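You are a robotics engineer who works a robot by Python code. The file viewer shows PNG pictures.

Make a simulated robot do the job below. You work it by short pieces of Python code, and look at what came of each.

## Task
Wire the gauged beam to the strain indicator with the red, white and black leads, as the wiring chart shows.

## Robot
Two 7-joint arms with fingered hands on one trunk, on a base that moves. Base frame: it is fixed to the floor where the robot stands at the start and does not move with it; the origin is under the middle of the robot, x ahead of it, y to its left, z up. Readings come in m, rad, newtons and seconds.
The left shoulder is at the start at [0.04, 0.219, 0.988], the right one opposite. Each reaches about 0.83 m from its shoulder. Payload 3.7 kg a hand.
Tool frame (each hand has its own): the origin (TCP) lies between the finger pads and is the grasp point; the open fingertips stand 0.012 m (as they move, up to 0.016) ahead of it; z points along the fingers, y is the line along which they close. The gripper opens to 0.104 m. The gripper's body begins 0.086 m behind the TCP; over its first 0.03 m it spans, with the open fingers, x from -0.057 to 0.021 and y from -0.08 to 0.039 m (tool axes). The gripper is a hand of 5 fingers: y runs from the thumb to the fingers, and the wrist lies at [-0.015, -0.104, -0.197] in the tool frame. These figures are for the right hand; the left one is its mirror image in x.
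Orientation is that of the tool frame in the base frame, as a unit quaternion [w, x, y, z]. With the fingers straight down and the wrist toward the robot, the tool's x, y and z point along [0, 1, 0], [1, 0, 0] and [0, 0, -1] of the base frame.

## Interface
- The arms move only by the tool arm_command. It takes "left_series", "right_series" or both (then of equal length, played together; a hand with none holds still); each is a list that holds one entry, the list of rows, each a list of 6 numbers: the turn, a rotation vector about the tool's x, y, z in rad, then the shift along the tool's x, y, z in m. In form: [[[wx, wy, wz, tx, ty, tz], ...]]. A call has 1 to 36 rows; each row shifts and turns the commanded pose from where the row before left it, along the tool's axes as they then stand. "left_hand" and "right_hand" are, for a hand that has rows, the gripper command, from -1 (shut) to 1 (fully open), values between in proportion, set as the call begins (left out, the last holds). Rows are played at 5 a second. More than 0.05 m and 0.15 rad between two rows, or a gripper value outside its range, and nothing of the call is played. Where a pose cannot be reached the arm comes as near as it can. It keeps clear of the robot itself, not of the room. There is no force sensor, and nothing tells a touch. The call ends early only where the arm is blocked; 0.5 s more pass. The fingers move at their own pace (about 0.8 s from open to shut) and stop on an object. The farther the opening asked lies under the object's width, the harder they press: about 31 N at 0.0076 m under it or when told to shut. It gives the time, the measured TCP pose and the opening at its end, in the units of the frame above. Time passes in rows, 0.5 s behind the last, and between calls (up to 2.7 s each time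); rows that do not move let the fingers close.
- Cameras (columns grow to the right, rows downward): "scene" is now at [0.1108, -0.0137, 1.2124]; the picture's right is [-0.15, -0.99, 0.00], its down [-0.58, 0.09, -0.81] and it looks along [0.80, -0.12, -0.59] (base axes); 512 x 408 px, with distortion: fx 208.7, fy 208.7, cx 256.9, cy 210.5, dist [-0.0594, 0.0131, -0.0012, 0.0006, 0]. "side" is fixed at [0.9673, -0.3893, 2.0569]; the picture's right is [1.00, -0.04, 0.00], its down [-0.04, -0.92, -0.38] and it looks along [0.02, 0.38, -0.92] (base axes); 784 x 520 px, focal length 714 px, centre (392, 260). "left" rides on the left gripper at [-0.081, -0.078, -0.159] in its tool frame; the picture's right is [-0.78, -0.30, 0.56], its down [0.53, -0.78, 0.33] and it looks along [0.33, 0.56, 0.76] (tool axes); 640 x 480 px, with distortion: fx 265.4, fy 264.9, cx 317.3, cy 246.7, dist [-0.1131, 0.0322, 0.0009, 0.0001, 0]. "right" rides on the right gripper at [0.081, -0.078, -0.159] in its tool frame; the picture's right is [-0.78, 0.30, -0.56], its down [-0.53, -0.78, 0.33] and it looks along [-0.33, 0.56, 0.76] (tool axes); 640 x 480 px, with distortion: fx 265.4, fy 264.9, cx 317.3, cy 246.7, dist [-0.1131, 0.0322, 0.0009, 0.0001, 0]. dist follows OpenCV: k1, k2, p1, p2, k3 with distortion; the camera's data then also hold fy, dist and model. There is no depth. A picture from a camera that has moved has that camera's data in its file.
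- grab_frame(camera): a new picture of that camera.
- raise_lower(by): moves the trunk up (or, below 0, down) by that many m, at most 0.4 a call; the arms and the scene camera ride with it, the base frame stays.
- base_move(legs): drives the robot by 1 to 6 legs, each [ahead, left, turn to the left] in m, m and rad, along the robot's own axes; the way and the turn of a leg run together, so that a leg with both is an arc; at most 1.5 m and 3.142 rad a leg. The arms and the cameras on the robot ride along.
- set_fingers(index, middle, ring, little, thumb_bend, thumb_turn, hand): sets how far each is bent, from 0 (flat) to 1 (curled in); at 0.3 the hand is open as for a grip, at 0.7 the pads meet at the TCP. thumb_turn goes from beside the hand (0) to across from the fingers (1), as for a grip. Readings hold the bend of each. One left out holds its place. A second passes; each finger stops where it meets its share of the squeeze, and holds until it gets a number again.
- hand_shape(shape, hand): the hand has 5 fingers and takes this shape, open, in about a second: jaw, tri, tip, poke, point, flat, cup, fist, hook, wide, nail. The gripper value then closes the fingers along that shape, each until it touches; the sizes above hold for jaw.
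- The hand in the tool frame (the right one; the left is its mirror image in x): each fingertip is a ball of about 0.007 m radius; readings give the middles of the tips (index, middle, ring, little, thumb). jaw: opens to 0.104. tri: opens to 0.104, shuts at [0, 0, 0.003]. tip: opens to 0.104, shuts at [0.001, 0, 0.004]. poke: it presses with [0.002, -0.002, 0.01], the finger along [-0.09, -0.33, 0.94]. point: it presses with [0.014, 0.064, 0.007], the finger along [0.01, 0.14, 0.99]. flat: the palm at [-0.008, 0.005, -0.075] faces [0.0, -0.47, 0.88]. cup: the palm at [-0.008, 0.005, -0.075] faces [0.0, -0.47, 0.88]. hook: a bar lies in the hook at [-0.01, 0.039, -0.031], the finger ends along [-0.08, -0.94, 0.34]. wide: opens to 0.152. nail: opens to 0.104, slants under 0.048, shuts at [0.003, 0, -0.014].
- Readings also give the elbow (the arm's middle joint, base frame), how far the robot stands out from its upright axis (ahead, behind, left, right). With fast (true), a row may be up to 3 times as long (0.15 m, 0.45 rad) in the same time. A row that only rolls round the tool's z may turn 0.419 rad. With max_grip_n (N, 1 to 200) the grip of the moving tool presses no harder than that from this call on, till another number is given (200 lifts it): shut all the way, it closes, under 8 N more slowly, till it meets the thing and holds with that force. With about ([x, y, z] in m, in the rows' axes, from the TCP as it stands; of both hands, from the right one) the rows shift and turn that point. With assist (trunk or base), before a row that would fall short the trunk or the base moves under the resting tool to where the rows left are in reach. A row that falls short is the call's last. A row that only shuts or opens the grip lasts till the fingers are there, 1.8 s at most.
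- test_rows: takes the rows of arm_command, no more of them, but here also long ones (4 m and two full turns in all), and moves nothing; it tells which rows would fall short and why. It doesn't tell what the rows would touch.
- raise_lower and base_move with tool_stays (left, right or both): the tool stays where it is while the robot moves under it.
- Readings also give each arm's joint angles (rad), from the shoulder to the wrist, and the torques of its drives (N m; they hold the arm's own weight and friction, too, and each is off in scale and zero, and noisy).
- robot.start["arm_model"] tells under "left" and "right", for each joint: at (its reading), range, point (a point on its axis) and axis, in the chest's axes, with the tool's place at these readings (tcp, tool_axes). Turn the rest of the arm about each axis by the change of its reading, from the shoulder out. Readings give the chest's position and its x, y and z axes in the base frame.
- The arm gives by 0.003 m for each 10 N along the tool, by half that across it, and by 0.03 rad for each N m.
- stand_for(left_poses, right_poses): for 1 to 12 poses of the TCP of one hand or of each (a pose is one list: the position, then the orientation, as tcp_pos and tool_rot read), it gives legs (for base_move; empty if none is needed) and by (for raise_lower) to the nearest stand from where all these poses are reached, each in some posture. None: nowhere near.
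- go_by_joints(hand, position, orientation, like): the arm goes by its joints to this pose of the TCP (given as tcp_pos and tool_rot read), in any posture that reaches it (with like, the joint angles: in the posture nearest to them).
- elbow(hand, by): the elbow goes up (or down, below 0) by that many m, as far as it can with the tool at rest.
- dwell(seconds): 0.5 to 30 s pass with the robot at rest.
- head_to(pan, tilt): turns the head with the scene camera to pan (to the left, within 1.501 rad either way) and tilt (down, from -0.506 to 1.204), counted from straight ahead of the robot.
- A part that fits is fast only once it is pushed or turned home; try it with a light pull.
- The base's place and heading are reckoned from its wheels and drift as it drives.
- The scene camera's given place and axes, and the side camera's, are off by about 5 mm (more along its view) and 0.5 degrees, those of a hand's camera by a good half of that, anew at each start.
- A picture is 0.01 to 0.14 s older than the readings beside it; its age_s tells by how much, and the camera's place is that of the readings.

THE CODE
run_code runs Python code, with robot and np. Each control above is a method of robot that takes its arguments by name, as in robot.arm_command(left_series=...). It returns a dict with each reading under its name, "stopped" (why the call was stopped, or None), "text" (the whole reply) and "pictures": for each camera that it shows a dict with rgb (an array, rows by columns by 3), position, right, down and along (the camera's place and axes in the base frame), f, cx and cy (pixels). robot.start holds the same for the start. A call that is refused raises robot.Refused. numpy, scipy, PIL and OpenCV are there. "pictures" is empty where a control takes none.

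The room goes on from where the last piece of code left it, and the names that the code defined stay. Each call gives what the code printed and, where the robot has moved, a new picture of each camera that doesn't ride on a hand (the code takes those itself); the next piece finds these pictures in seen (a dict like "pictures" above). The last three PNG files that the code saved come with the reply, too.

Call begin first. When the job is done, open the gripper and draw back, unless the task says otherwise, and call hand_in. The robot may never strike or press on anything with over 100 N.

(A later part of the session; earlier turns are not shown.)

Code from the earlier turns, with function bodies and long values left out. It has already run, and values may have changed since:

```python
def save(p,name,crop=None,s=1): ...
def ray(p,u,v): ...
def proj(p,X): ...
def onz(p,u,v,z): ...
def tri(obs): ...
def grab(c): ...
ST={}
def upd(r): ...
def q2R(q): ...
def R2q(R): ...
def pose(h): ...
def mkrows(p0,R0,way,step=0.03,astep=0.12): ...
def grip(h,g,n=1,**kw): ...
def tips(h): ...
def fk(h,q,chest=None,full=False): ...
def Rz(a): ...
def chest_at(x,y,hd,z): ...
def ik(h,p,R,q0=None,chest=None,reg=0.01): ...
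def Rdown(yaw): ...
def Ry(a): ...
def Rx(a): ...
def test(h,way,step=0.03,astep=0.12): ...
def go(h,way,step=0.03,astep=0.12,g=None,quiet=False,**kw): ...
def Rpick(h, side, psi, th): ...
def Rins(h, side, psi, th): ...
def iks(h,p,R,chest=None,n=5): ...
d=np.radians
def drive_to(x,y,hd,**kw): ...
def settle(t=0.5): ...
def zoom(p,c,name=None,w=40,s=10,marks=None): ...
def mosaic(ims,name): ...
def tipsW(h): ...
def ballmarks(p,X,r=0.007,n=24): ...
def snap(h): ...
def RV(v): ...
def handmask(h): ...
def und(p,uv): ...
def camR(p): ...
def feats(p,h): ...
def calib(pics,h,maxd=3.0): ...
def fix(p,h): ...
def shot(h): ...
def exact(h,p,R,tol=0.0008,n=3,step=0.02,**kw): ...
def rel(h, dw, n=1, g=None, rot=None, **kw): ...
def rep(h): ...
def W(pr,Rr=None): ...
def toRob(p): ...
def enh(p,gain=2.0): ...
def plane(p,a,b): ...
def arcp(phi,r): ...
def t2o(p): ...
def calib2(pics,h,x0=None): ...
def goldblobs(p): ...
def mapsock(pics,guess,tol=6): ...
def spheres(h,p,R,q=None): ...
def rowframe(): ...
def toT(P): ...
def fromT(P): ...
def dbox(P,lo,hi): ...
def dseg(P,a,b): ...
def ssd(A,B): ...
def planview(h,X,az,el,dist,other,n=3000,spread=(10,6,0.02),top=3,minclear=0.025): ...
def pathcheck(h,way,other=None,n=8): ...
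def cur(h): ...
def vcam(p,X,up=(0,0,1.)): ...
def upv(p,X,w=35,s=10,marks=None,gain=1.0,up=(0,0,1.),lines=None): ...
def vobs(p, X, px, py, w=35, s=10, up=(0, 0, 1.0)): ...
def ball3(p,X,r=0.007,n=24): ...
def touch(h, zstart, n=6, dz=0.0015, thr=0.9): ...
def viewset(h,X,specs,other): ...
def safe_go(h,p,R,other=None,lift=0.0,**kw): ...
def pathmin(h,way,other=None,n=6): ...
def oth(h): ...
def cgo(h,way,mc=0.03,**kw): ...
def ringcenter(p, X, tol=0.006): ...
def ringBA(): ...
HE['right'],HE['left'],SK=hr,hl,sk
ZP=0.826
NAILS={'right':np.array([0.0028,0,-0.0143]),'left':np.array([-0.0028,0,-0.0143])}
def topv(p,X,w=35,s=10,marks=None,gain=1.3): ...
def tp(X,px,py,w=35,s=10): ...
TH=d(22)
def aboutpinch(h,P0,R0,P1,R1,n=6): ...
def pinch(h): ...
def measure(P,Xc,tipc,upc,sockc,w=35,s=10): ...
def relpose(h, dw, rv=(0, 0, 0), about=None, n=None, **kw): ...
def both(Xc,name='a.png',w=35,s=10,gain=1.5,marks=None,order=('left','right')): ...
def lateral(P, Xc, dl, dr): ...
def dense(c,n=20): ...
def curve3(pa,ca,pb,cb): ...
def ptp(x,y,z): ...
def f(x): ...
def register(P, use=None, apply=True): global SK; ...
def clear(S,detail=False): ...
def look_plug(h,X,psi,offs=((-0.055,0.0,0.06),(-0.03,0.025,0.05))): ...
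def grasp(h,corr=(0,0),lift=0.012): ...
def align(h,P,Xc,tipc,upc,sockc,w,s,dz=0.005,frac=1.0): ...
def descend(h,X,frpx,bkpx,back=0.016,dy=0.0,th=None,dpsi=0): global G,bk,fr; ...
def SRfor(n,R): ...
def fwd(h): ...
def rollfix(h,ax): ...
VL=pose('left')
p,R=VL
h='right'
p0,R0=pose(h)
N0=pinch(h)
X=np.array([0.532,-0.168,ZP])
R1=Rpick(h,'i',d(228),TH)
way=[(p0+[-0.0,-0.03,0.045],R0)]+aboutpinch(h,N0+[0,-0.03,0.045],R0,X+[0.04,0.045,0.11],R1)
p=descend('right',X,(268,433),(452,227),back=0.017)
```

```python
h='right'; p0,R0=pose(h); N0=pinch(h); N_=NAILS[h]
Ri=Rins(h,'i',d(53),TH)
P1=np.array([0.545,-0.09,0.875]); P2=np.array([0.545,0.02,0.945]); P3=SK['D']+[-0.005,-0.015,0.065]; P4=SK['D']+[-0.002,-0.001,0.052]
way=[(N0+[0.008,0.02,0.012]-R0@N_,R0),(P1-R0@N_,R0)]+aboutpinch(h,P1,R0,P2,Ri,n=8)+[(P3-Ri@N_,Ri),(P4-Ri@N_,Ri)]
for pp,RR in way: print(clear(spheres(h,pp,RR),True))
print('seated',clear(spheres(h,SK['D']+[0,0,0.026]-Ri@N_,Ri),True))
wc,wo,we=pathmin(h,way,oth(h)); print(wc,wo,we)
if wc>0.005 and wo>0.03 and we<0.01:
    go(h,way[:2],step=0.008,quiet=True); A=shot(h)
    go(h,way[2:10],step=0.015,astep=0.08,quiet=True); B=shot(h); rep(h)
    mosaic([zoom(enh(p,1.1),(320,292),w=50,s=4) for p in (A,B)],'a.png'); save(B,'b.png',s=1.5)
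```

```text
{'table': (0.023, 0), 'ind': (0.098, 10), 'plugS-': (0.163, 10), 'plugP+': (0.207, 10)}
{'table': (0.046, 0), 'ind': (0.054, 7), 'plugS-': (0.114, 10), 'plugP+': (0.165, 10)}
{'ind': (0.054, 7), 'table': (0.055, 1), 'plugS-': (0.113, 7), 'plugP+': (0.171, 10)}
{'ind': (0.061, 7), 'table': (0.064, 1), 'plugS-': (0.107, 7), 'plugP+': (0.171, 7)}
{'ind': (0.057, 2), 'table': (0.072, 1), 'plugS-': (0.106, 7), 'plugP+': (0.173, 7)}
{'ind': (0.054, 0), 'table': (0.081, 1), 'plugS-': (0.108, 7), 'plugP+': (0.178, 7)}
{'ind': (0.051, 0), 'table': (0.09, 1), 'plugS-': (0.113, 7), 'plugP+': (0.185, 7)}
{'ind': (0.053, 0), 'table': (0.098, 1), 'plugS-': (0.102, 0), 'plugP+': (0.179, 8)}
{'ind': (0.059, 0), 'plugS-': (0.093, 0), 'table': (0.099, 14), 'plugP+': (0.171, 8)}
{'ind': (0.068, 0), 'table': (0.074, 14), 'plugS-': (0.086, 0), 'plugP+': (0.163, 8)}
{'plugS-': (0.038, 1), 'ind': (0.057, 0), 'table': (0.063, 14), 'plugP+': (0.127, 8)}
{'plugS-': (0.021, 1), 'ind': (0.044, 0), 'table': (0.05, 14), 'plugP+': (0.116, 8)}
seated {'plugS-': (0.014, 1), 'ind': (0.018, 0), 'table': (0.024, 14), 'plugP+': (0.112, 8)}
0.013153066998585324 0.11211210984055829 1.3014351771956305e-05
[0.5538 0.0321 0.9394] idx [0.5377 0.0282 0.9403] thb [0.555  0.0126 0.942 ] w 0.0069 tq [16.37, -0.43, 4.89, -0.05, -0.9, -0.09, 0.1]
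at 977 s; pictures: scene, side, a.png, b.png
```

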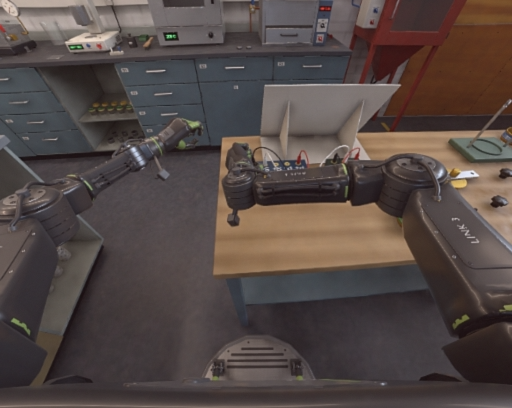

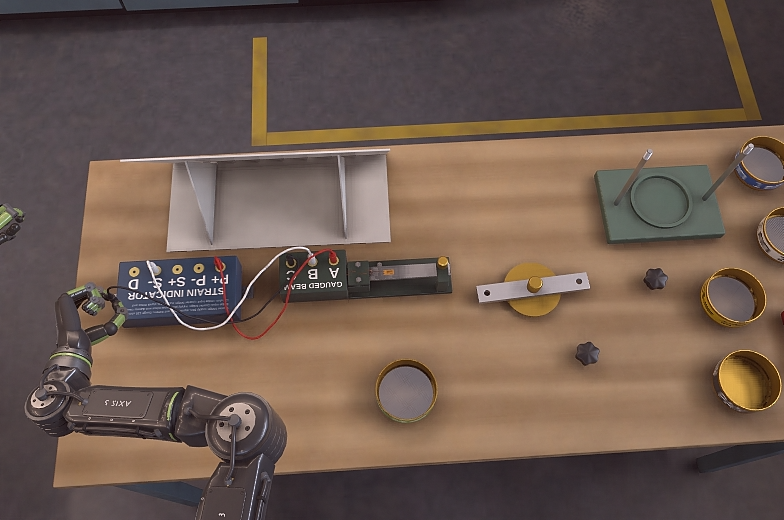

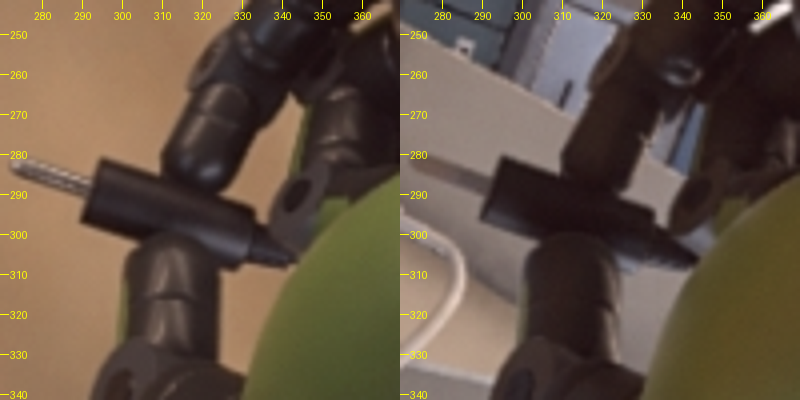

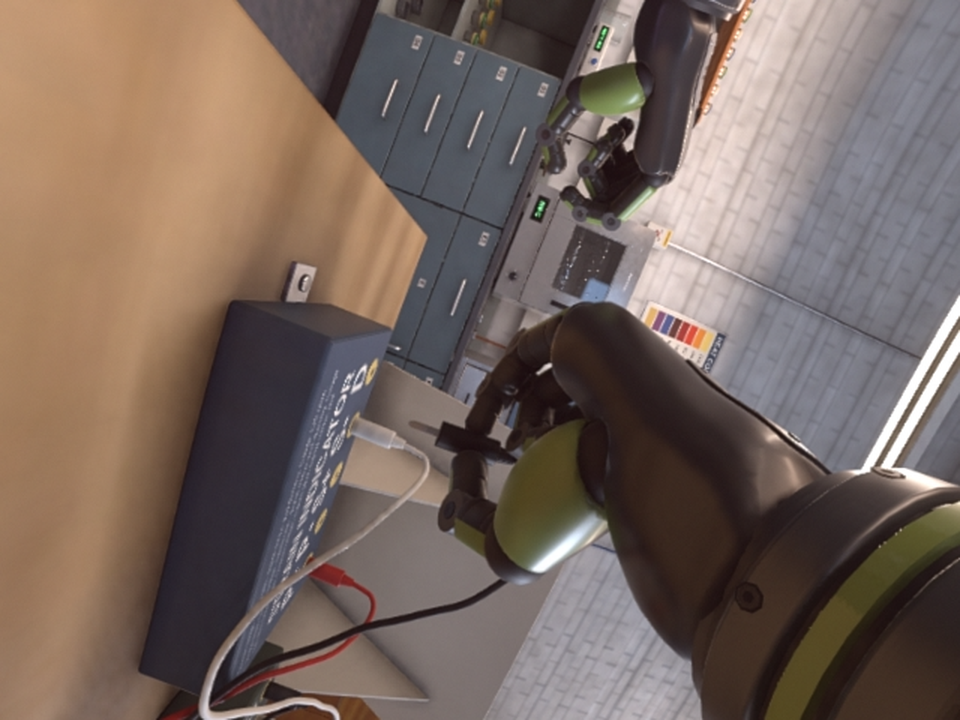

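```python
go(h,way[10:],step=0.008,quiet=True); settle(); rep(h)
SR=SRfor('D',Ri)
pv,Rv=VL; pv=pv+(SK['D']-SK['S-'])+[0.002,0.0,-0.002]
q,e=ik('left',pv,Rv); S_=spheres('left',pv,Rv,q); print(e,q,clear(S_,True),ssd(S_,SR))
ok=cgo('left',[(pv,Rv)],mc=0.025,quiet=True); settle()
Xc=SK['D']+[0,0,0.03]
P=both(Xc,'a.png',w=50,s=7); save(P[1],'b.png',s=1.5); rep('right')
```

```text
[0.5547 0.1083 0.9183] idx [0.5386 0.1043 0.9192] thb [0.5548 0.0873 0.9211] w 0.0068 tq [17.9, -1.03, 4.58, -0.22, -0.8, -0.2, 0.03]
9.764025786472795e-05 [ 1.29    0.4079 -1.6046  0.5485  0.4165  0.7184  0.7911] {'table': (0.077, 8), 'ind': (0.137, 0), 'chart': (0.167, 2), 'plugS-': (0.176, 2)} 0.08219367859203691
[0.5552 0.1082 0.9191] idx [0.5391 0.1042 0.92  ] thb [0.5575 0.0884 0.9224] w 0.0065 tq [17.93, -0.77, 4.64, -0.31, -0.78, -0.21, 0.01]
at 982 s; pictures: scene, side, a.png, b.png
```

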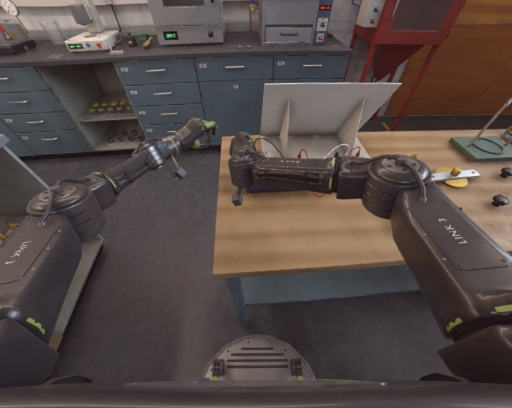

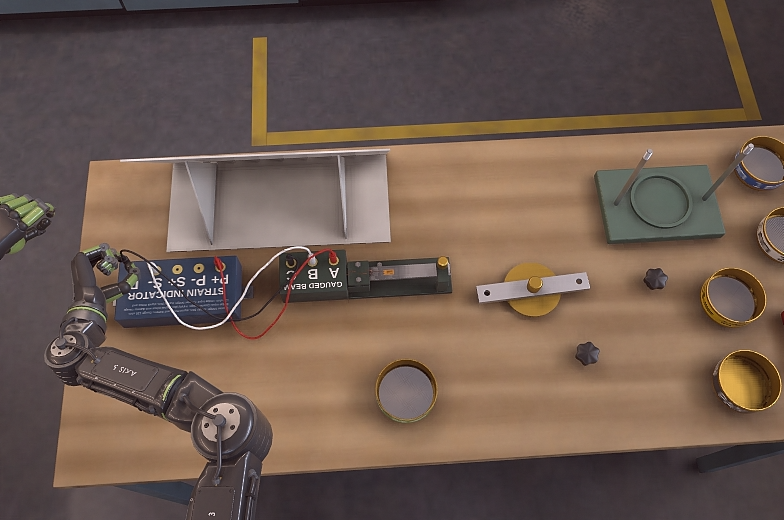

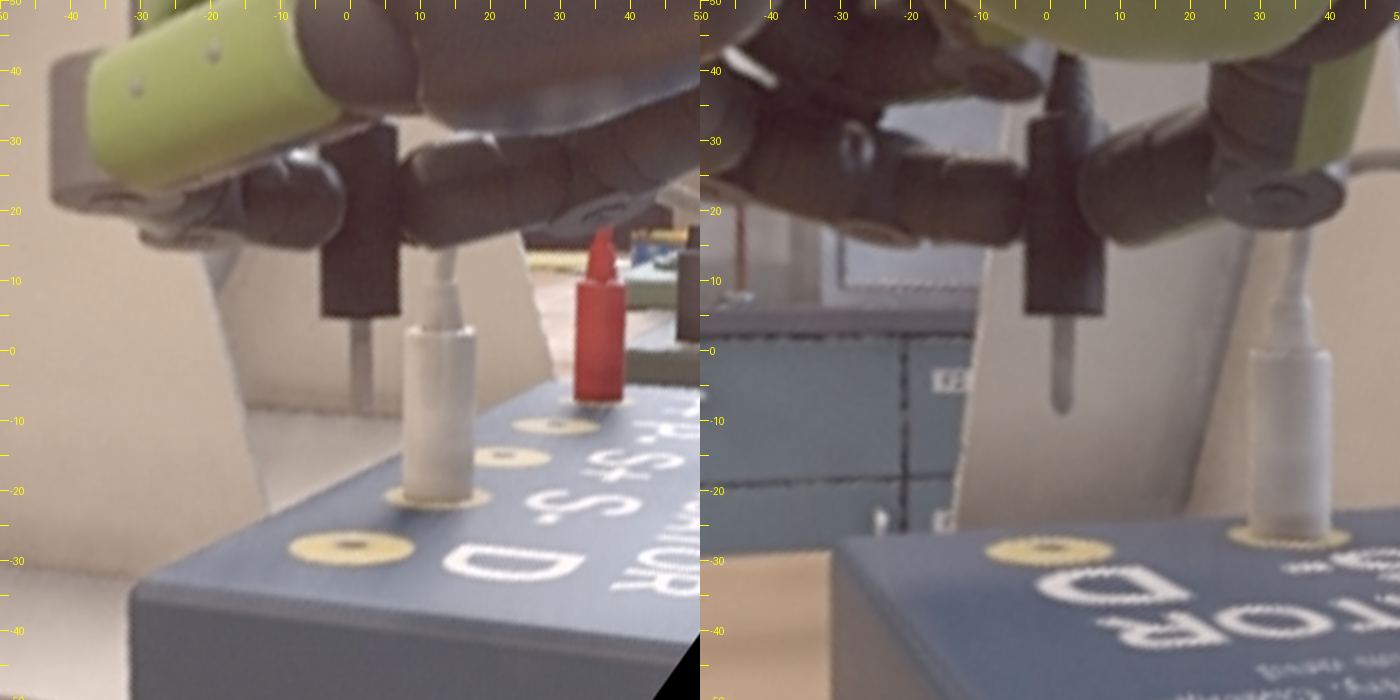

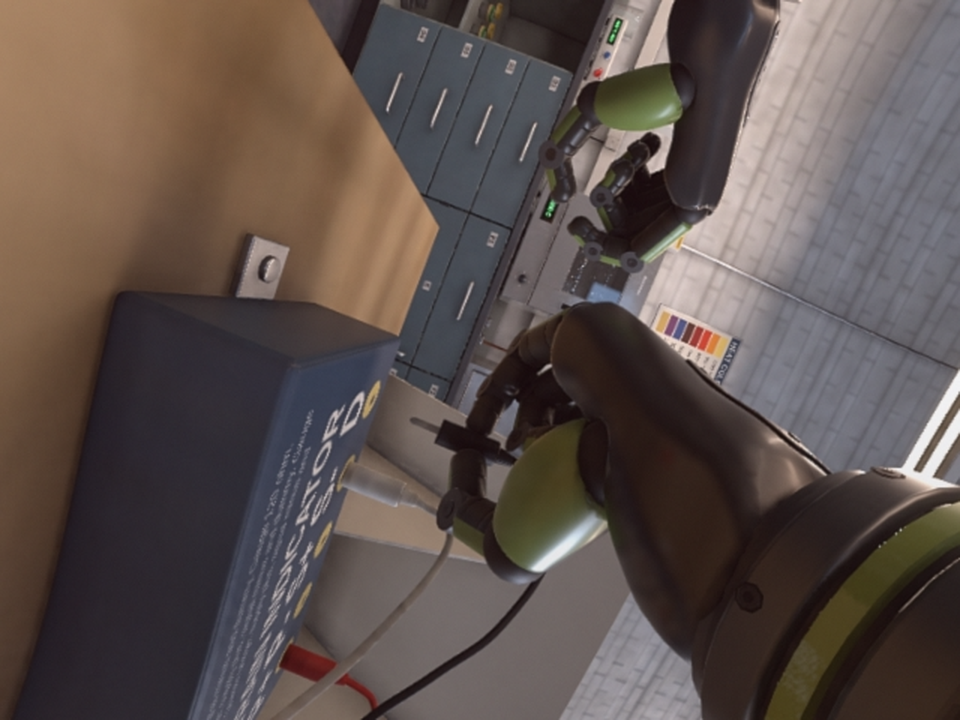

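```python
T,ax,S=measure(P,Xc,[(361,408),(362,407)],[(359,170),(368,125)],[(352,544),(350,547)],w=50,s=7)
p,R=pose('right'); print('pinch offset from axis',np.cross(ax,np.cross(pinch('right')-T,ax))*1000, (pinch('right')-T)@ax)
dv=S+[0,0,0.005]-T; print(clear(spheres('right',p+dv+[0,0,-0.008],R),True))
rel('right',[dv[0],dv[1],-0.006],n=2); rel('right',[0,0,dv[2]+0.006],n=3); settle(); rep('right')
Xc=SK['D']+[0,0,0.02]
P=both(Xc,'a.png',w=35,s=10)
```

```text
tip [0.5487 0.0984 0.8907] [0.0002, 0.0002] sock [0.5472 0.0991 0.8708] [0.0, 0.0] tip-sock mm [ 1.5838 -0.6429 19.9511] axis [0.0268 0.0239 0.9994] tilt deg 2.060610783381322
pinch offset from axis [-2.9239 -2.4129  0.1363] 0.031101597139024387
{'plugS-': (0.017, 1), 'ind': (0.022, 0), 'table': (0.029, 14), 'plugP+': (0.115, 8)}
[0.5524 0.1081 0.9038] idx [0.5363 0.1041 0.9047] thb [0.5547 0.0883 0.9071] w 0.0065 tq [18.45, -0.73, 4.28, -0.16, -0.78, -0.16, 0.04]
at 985 s; pictures: scene, side, a.png
```

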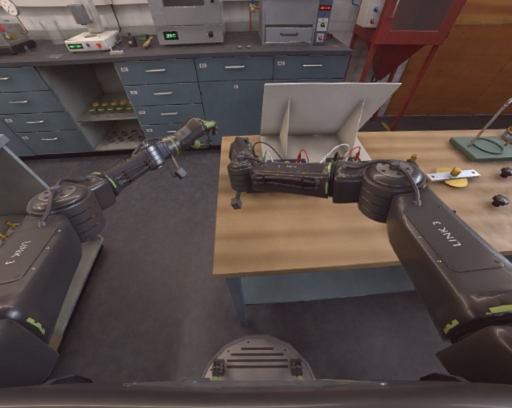

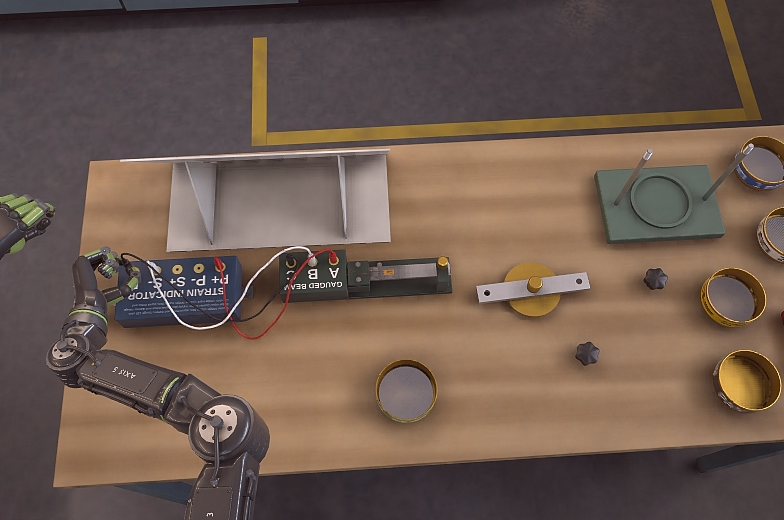

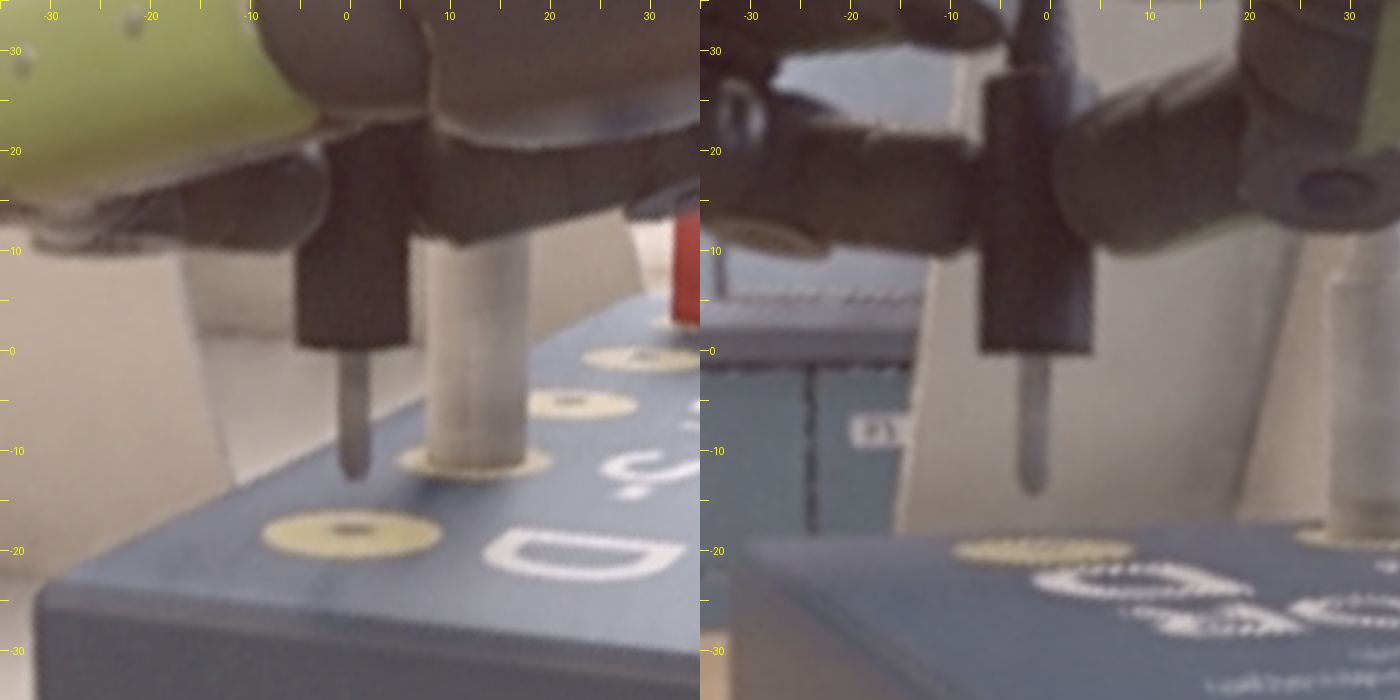

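```python
dv=lateral(P,Xc,-0.2,1.1); print(dv*1000)
rel('right',dv+[0,0,-0.003],n=2); settle(); rep('right')
P=both(Xc,'a.png',w=25,s=14)
```

```text
[1.3471 0.9213 0.    ]
[0.5535 0.1097 0.9012] idx [0.5374 0.1057 0.9021] thb [0.5558 0.0899 0.9045] w 0.0065 tq [18.19, -1.67, 4.59, 0.02, -0.79, -0.24, 0.05]
at 986 s; pictures: scene, side, a.png
```

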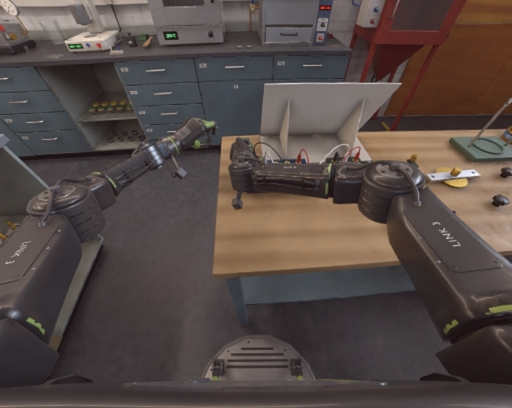

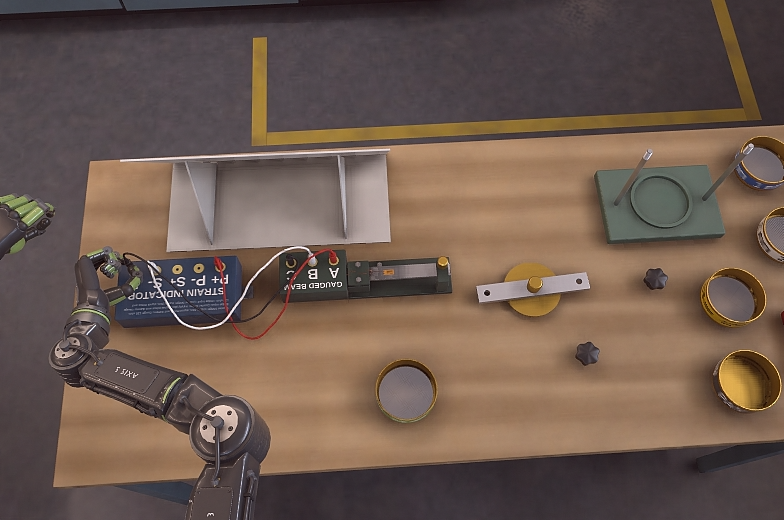

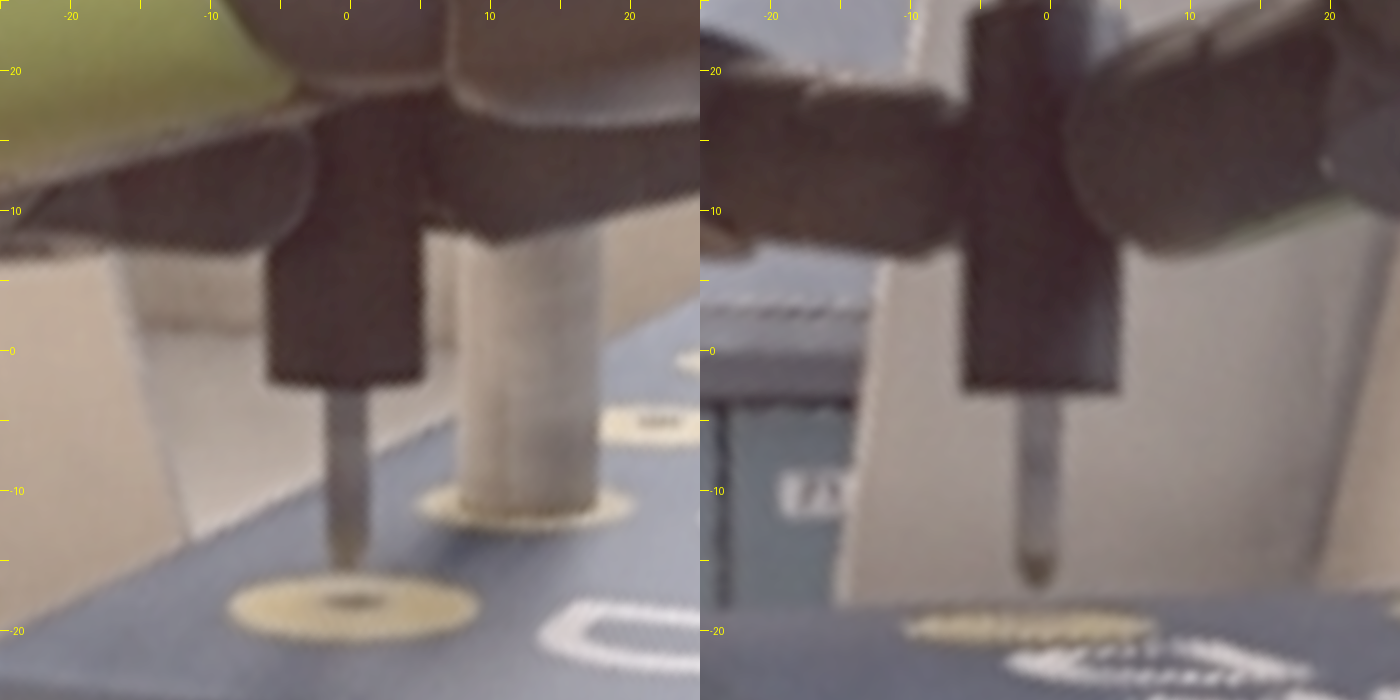

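```python
dv=lateral(P,Xc,0.35,-0.4); print(dv*1000)
rel('right',dv+[0,0,-0.0008]); rep('right')
for i in range(3):
    rel('right',[0,0,-0.0017]); rep('right')
    if ST['right_joint torques'][0]<16: break
P=both(Xc,'a.png',w=35,s=10)
```

```text
[-0.5707 -0.6893  0.    ]
[0.5528 0.1104 0.9011] idx [0.5367 0.1064 0.902 ] thb [0.5551 0.0906 0.9044] w 0.0065 tq [17.92, -1.13, 4.23, -0.04, -0.87, -0.3, 0.06]
[0.5521 0.1094 0.8999] idx [0.536  0.1054 0.9008] thb [0.5544 0.0896 0.9032] w 0.0065 tq [17.56, -1.68, 4.33, 0.02, -0.79, -0.15, 0.05]
[0.5538 0.1094 0.8974] idx [0.5377 0.1054 0.8983] thb [0.5561 0.0896 0.9007] w 0.0065 tq [17.96, -1.59, 4.07, -0.39, -0.83, -0.17, 0.1]
[0.5524 0.108  0.8957] idx [0.5363 0.104  0.8966] thb [0.5547 0.0882 0.899 ] w 0.0065 tq [17.26, -1.1, 4.4, -0.42, -0.73, -0.03, 0.05]
at 988 s; pictures: scene, side, a.png
```

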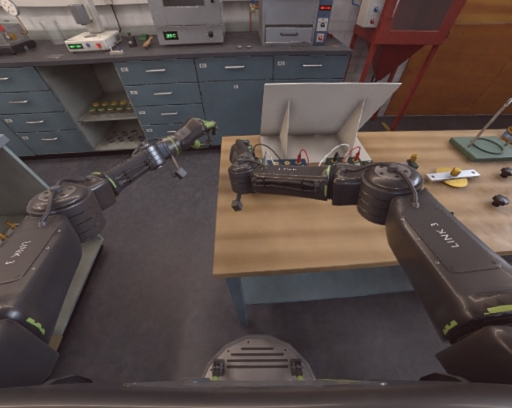

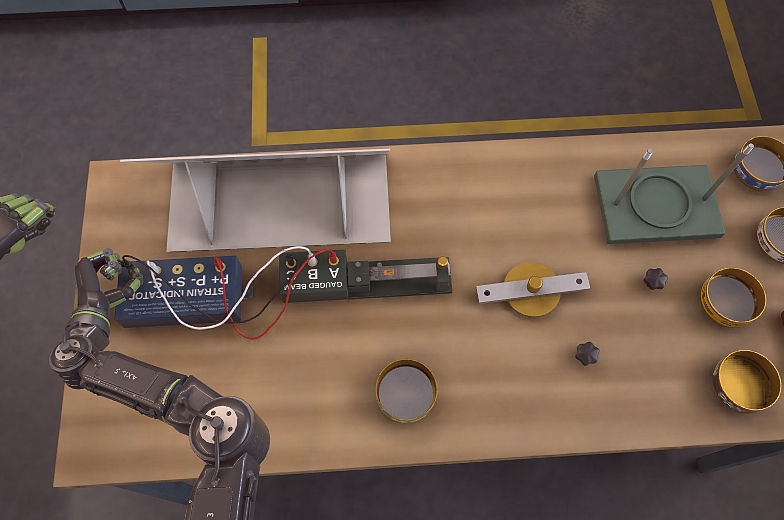

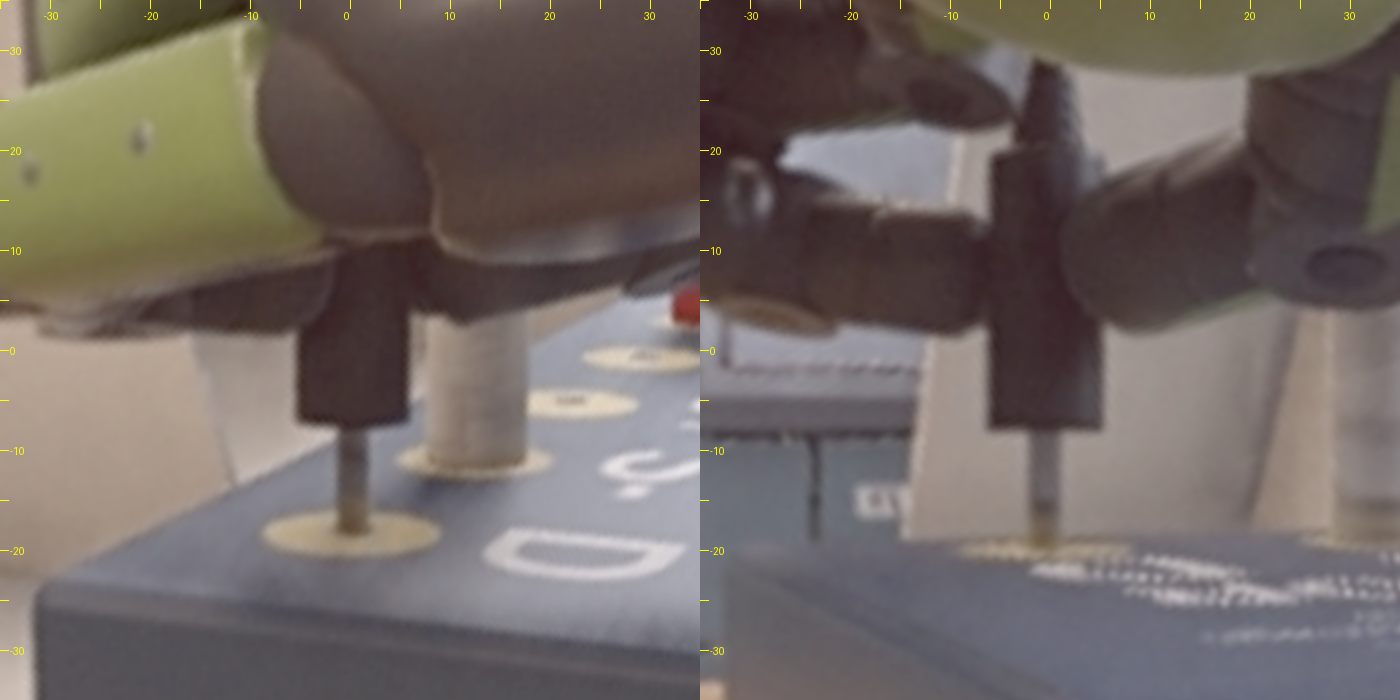

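```python
grip('right',-1,n=2,max_grip_n=8); rep('right')
for i in range(2):
    rel('right',[0,0,-0.0019]); rep('right')
P=both(Xc,'a.png',w=35,s=10)
```

```text
[0.5525 0.1081 0.8954] idx [0.5368 0.1021 0.8977] thb [0.5548 0.0883 0.8987] w 0.0071 tq [17.85, -1.1, 4.18, 0.02, -0.76, -0.25, 0.01]
[0.5521 0.1083 0.8943] idx [0.5364 0.1023 0.8967] thb [0.5544 0.0885 0.8976] w 0.007 tq [16.75, -1.69, 4.18, -0.68, -0.48, -0.08, 0.06]
[0.5533 0.109  0.8939] idx [0.5374 0.1022 0.8964] thb [0.5556 0.0892 0.8972] w 0.0067 tq [15.62, -0.82, 3.48, -0.03, -0.35, -0.06, 0.15]
at 990 s; pictures: scene, side, a.png
```

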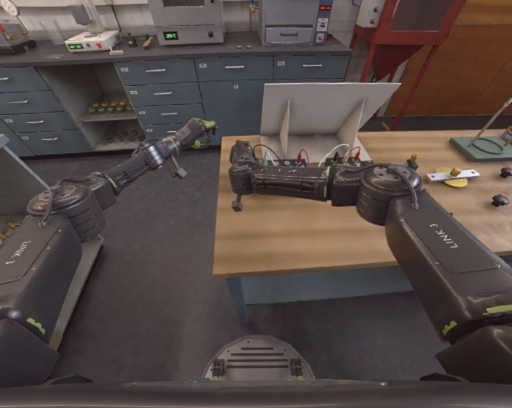

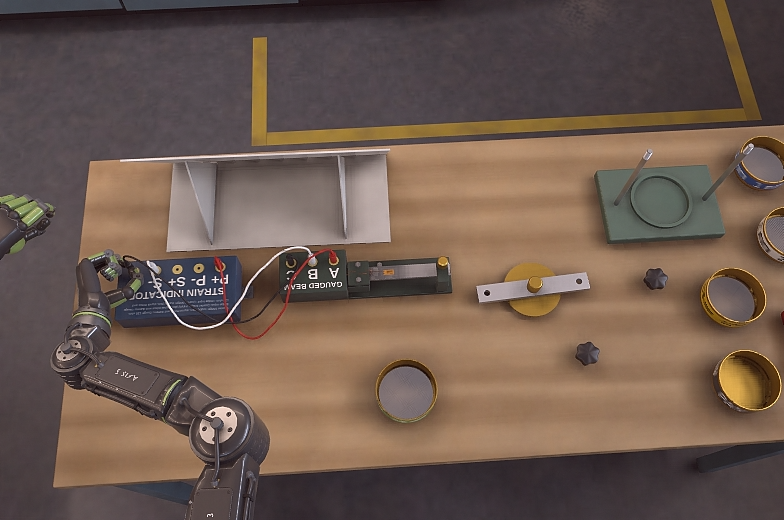

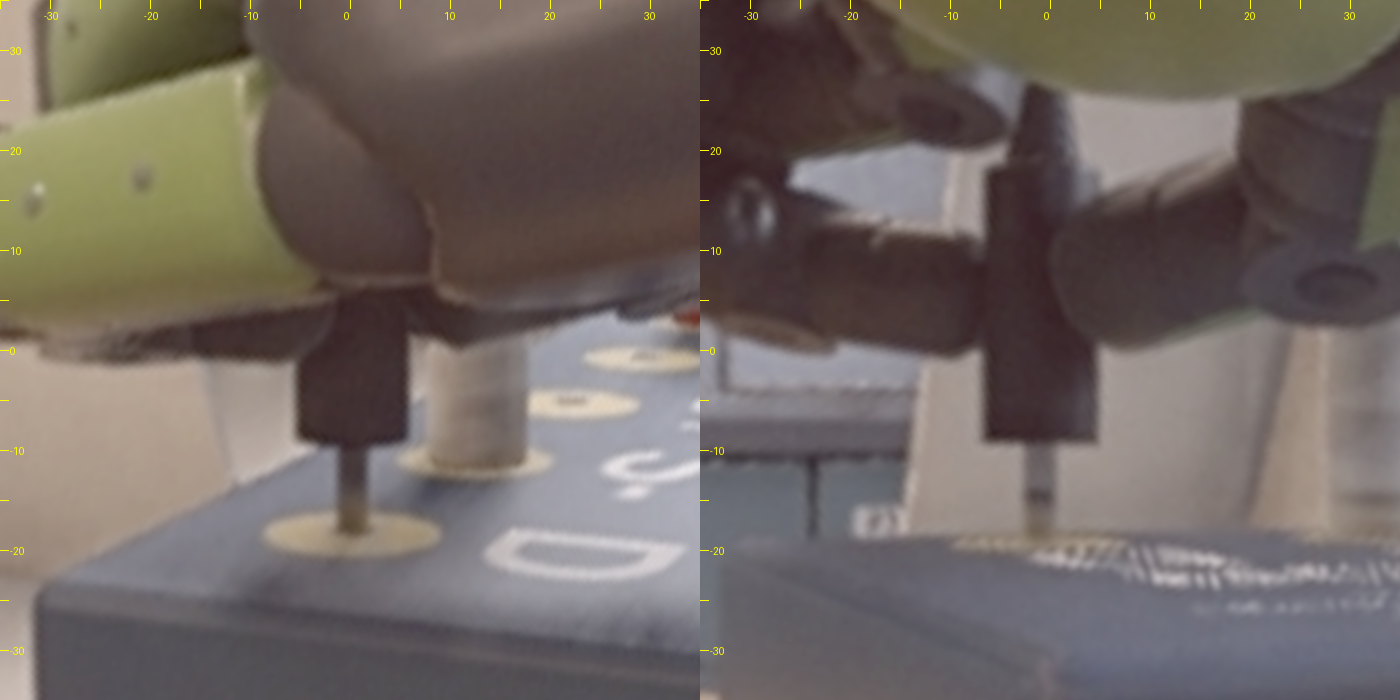

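```python
fw=fwd('right')
rel('right',[0,0,0.0012]); grip('right',-0.68,n=2,max_grip_n=5); rep('right')
z=pinch('right')[2]
rel('right',0.005*fw+[0,0,0.9138-z],n=3); rep('right')
Xd=SK['D']+[0,0,0.03]
P=both(Xd,'a.png',w=35,s=10)
```

```text
[0.5533 0.1091 0.8934] idx [0.5324 0.1072 0.896 ] thb [0.5576 0.0876 0.8974] w 0.0169 tq [18.37, -1.06, 4.31, -0.24, -0.74, -0.17, 0.01]
[0.5566 0.1137 0.9118] idx [0.5357 0.1118 0.9144] thb [0.5609 0.0922 0.9158] w 0.0167 tq [18.43, -0.53, 4.32, -0.09, -0.74, -0.03, -0.02]
at 993 s; pictures: scene, side, a.png
```

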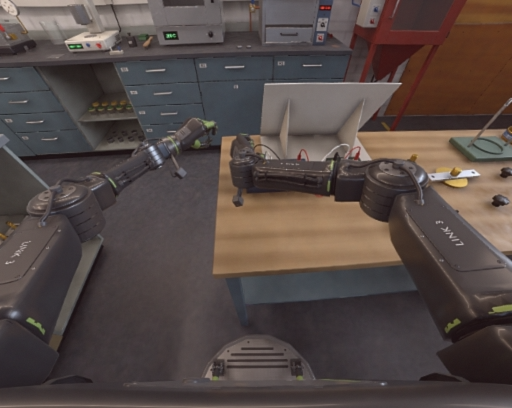

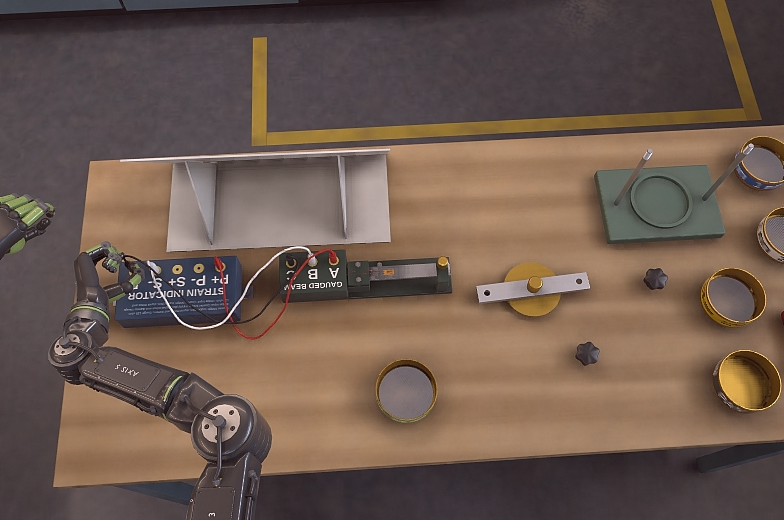

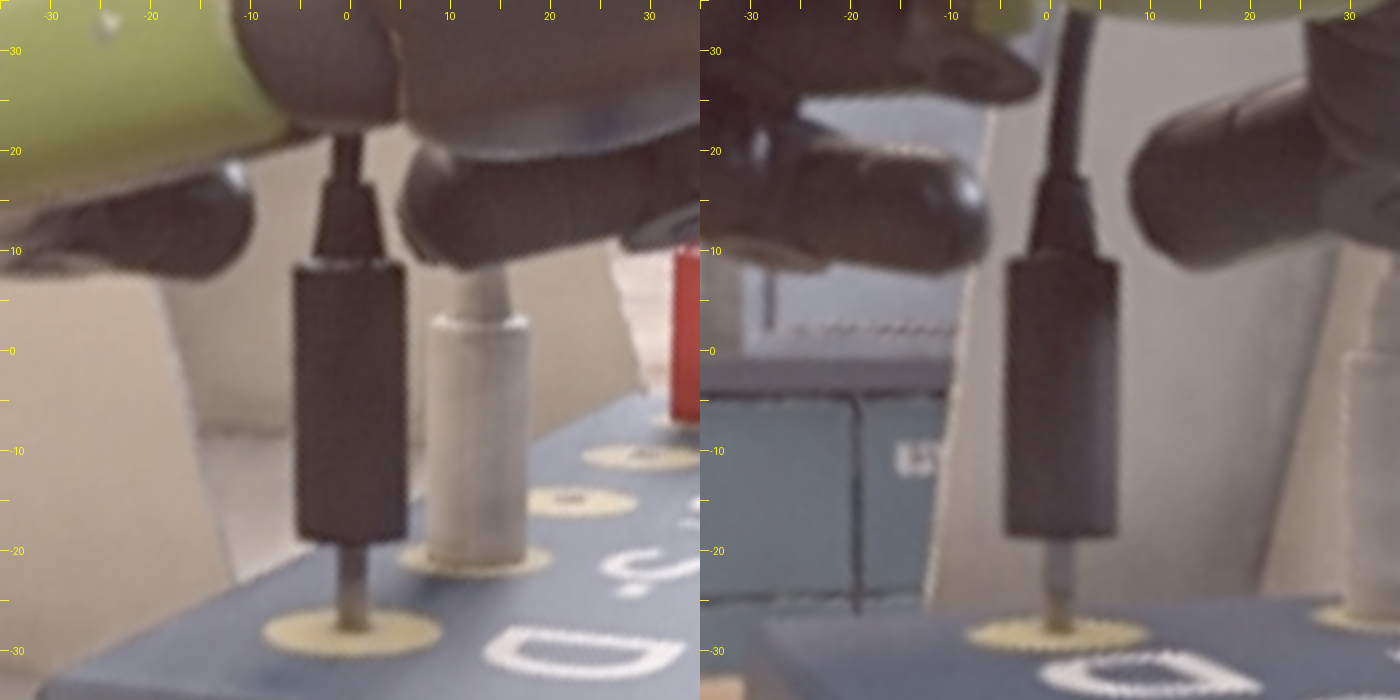

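```python
rel('right',lateral(P,Xd,-0.5,-0.6)+[0,0,0.0003]); grip('right',-1,n=5,max_grip_n=8); rep('right')
A=[shot('left'),shot('right')]
for i in range(3):
    rel('right',[0,0,-0.003]); rep('right')
    if ST['right_joint torques'][0]<18.2-0.6*14: break
P=both(Xd,'a.png',w=35,s=10); mosaic([upv(p,Xd,w=35,s=6,gain=1.5) for p in A],'b.png')
```

```text
[0.5551 0.1146 0.9109] idx [0.545  0.1028 0.9121] thb [0.555  0.0959 0.9144] w 0.0 tq [17.53, -0.98, 4.15, -0.01, -0.61, -0.1, 0.07]
[0.5558 0.1141 0.9077] idx [0.5466 0.1016 0.9083] thb [0.555  0.0963 0.9112] w 0.0 tq [17.3, -1.55, 3.96, 0.42, -0.63, -0.19, 0.06]
[0.5551 0.1138 0.9061] idx [0.5459 0.1013 0.9066] thb [0.5538 0.0967 0.9091] w 0.0 tq [16.95, -1.74, 4.1, 0.02, -0.52, 0.03, 0.07]
[0.5567 0.1146 0.9011] idx [0.5467 0.1035 0.9025] thb [0.5554 0.0975 0.9041] w 0.0 tq [17.23, -1.62, 4.39, 0.41, -0.42, -0.08, 0.02]
at 998 s; pictures: scene, side, a.png, b.png
```

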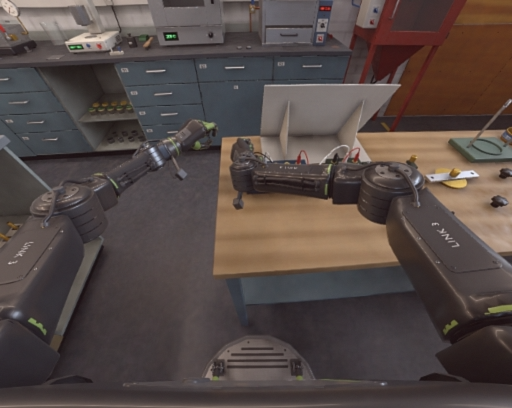

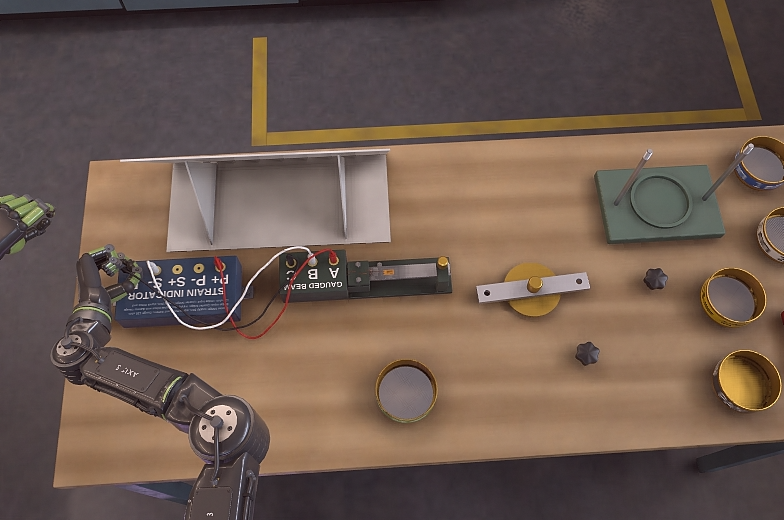

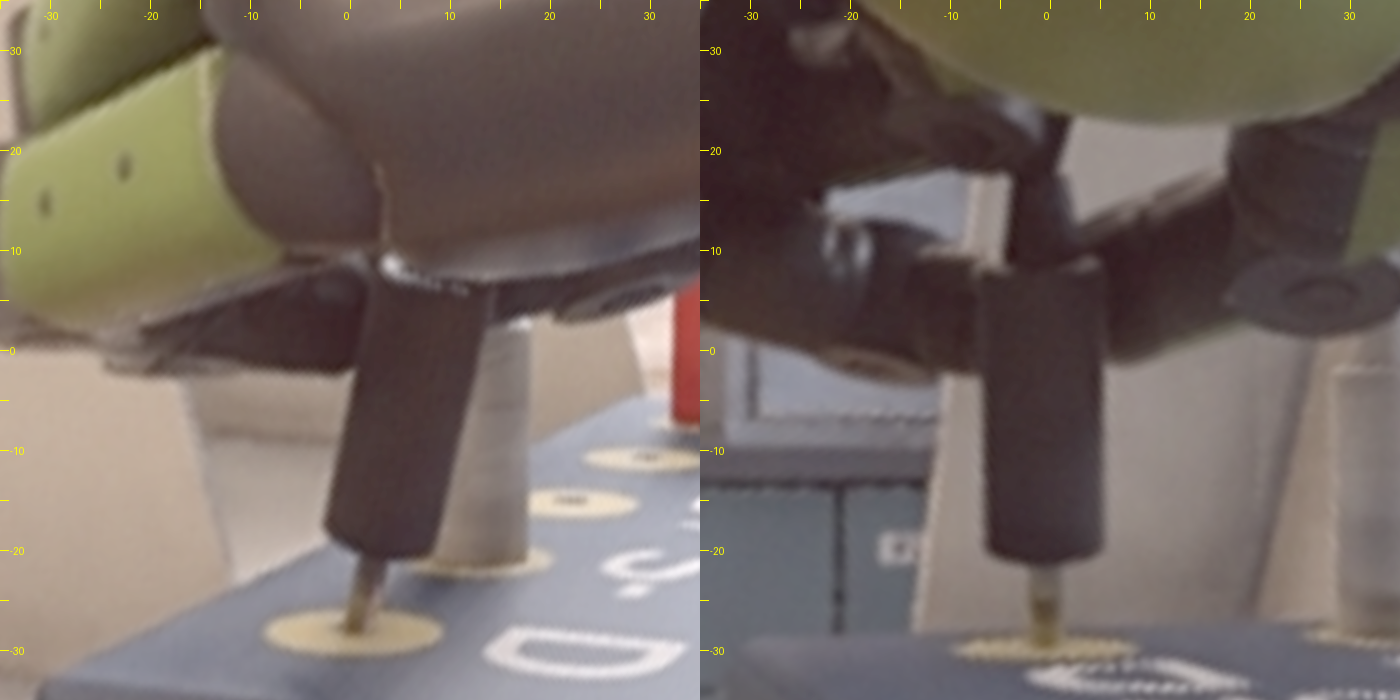

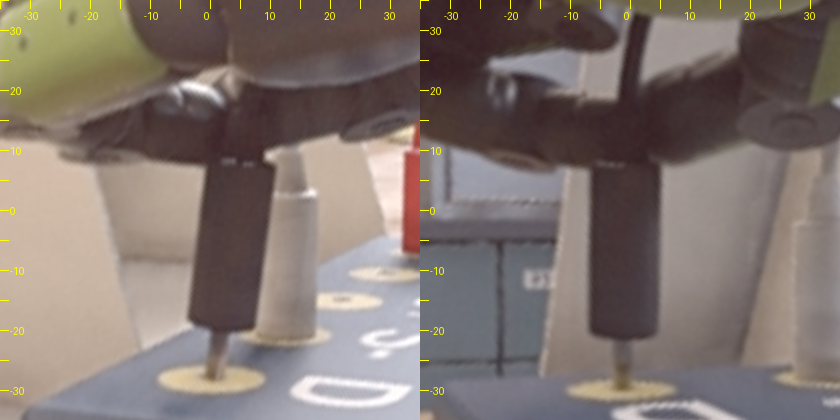

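```python
grip('right',-0.68,n=3,max_grip_n=5); rep('right')
A=[shot('left'),shot('right')]
rel('right',-0.003*fw+[0,0,0.009],n=3); rep('right')
P=both(Xd,'a.png',w=35,s=10); mosaic([upv(p,Xd,w=35,s=6,gain=1.5) for p in A],'b.png')
```

```text
[0.5564 0.1143 0.9012] idx [0.5352 0.1124 0.9044] thb [0.5613 0.0921 0.9049] w 0.0172 tq [18.4, -0.89, 4.4, -0.34, -0.74, -0.14, 0.03]
[0.552  0.1111 0.9101] idx [0.5308 0.1092 0.9133] thb [0.556  0.0888 0.913 ] w 0.0172 tq [18.21, -0.31, 4.58, -0.1, -0.71, -0.17, 0.03]
at 1001 s; pictures: scene, side, a.png, b.png
```

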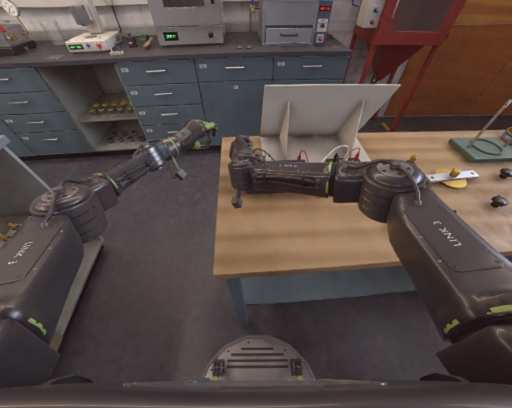

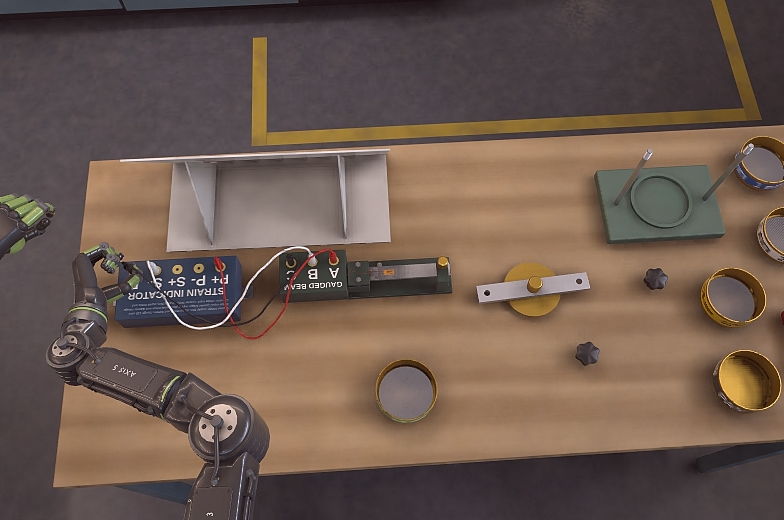

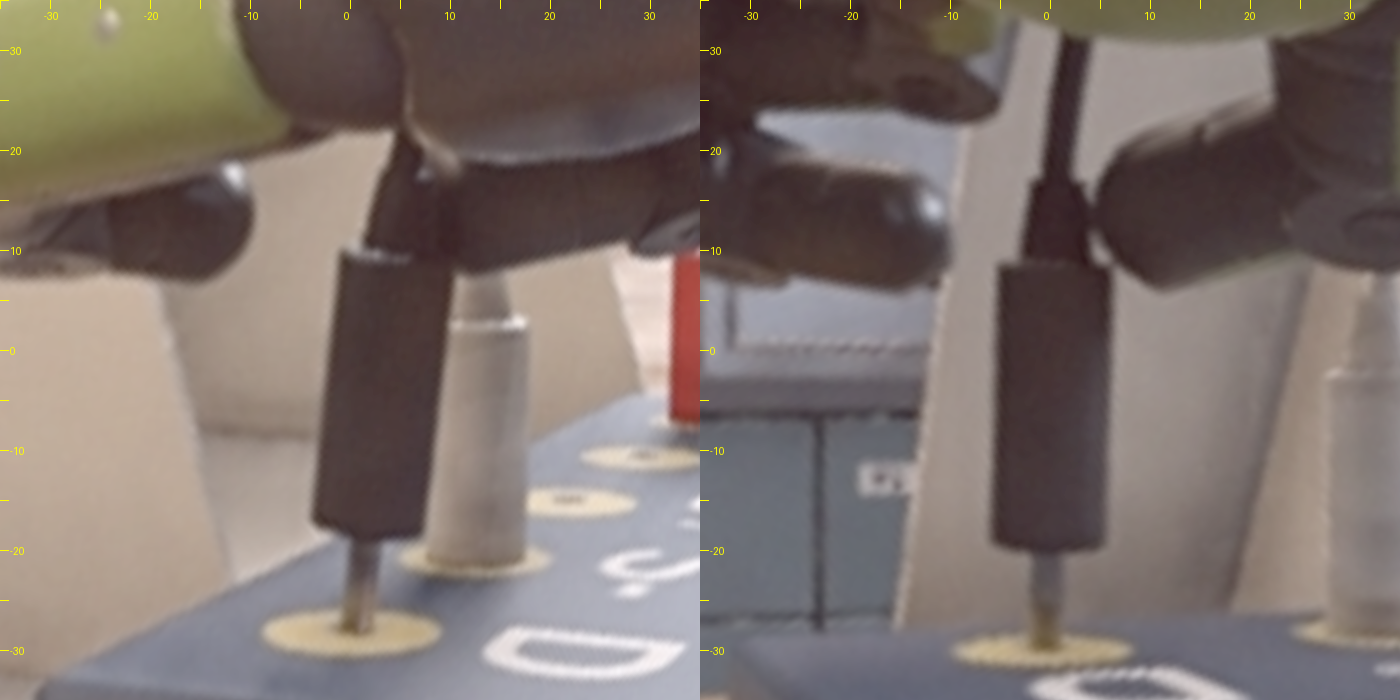

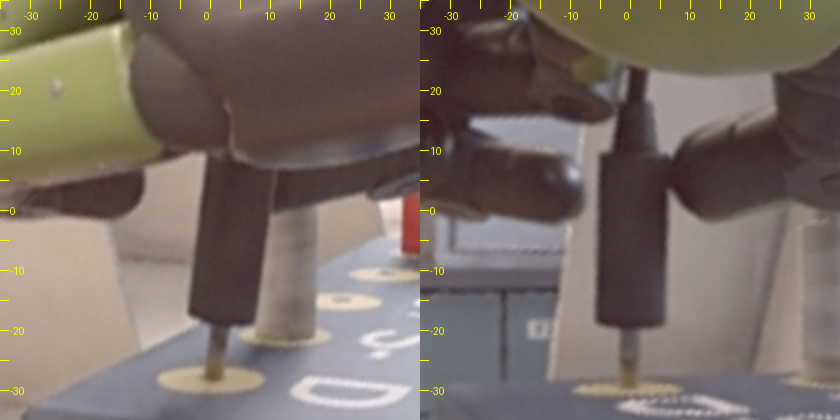

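```python
dv=lateral(P,Xd,4.7,0.0); print(dv*1000)
rel('right',dv+[0,0,0.0007],n=2); settle(); A=[shot('left'),shot('right')]
mosaic([upv(p,Xd,w=35,s=10,gain=1.7) for p in A],'a.png'); P=A; rep('right')
```

```text
[-1.3973 -6.0118  0.    ]
[0.5516 0.1047 0.911 ] idx [0.5304 0.1028 0.9142] thb [0.5556 0.0824 0.9139] w 0.0172 tq [18.31, -1.5, 4.53, -0.15, -0.78, -0.21, -0.01]
at 1002 s; pictures: scene, side, a.png
```

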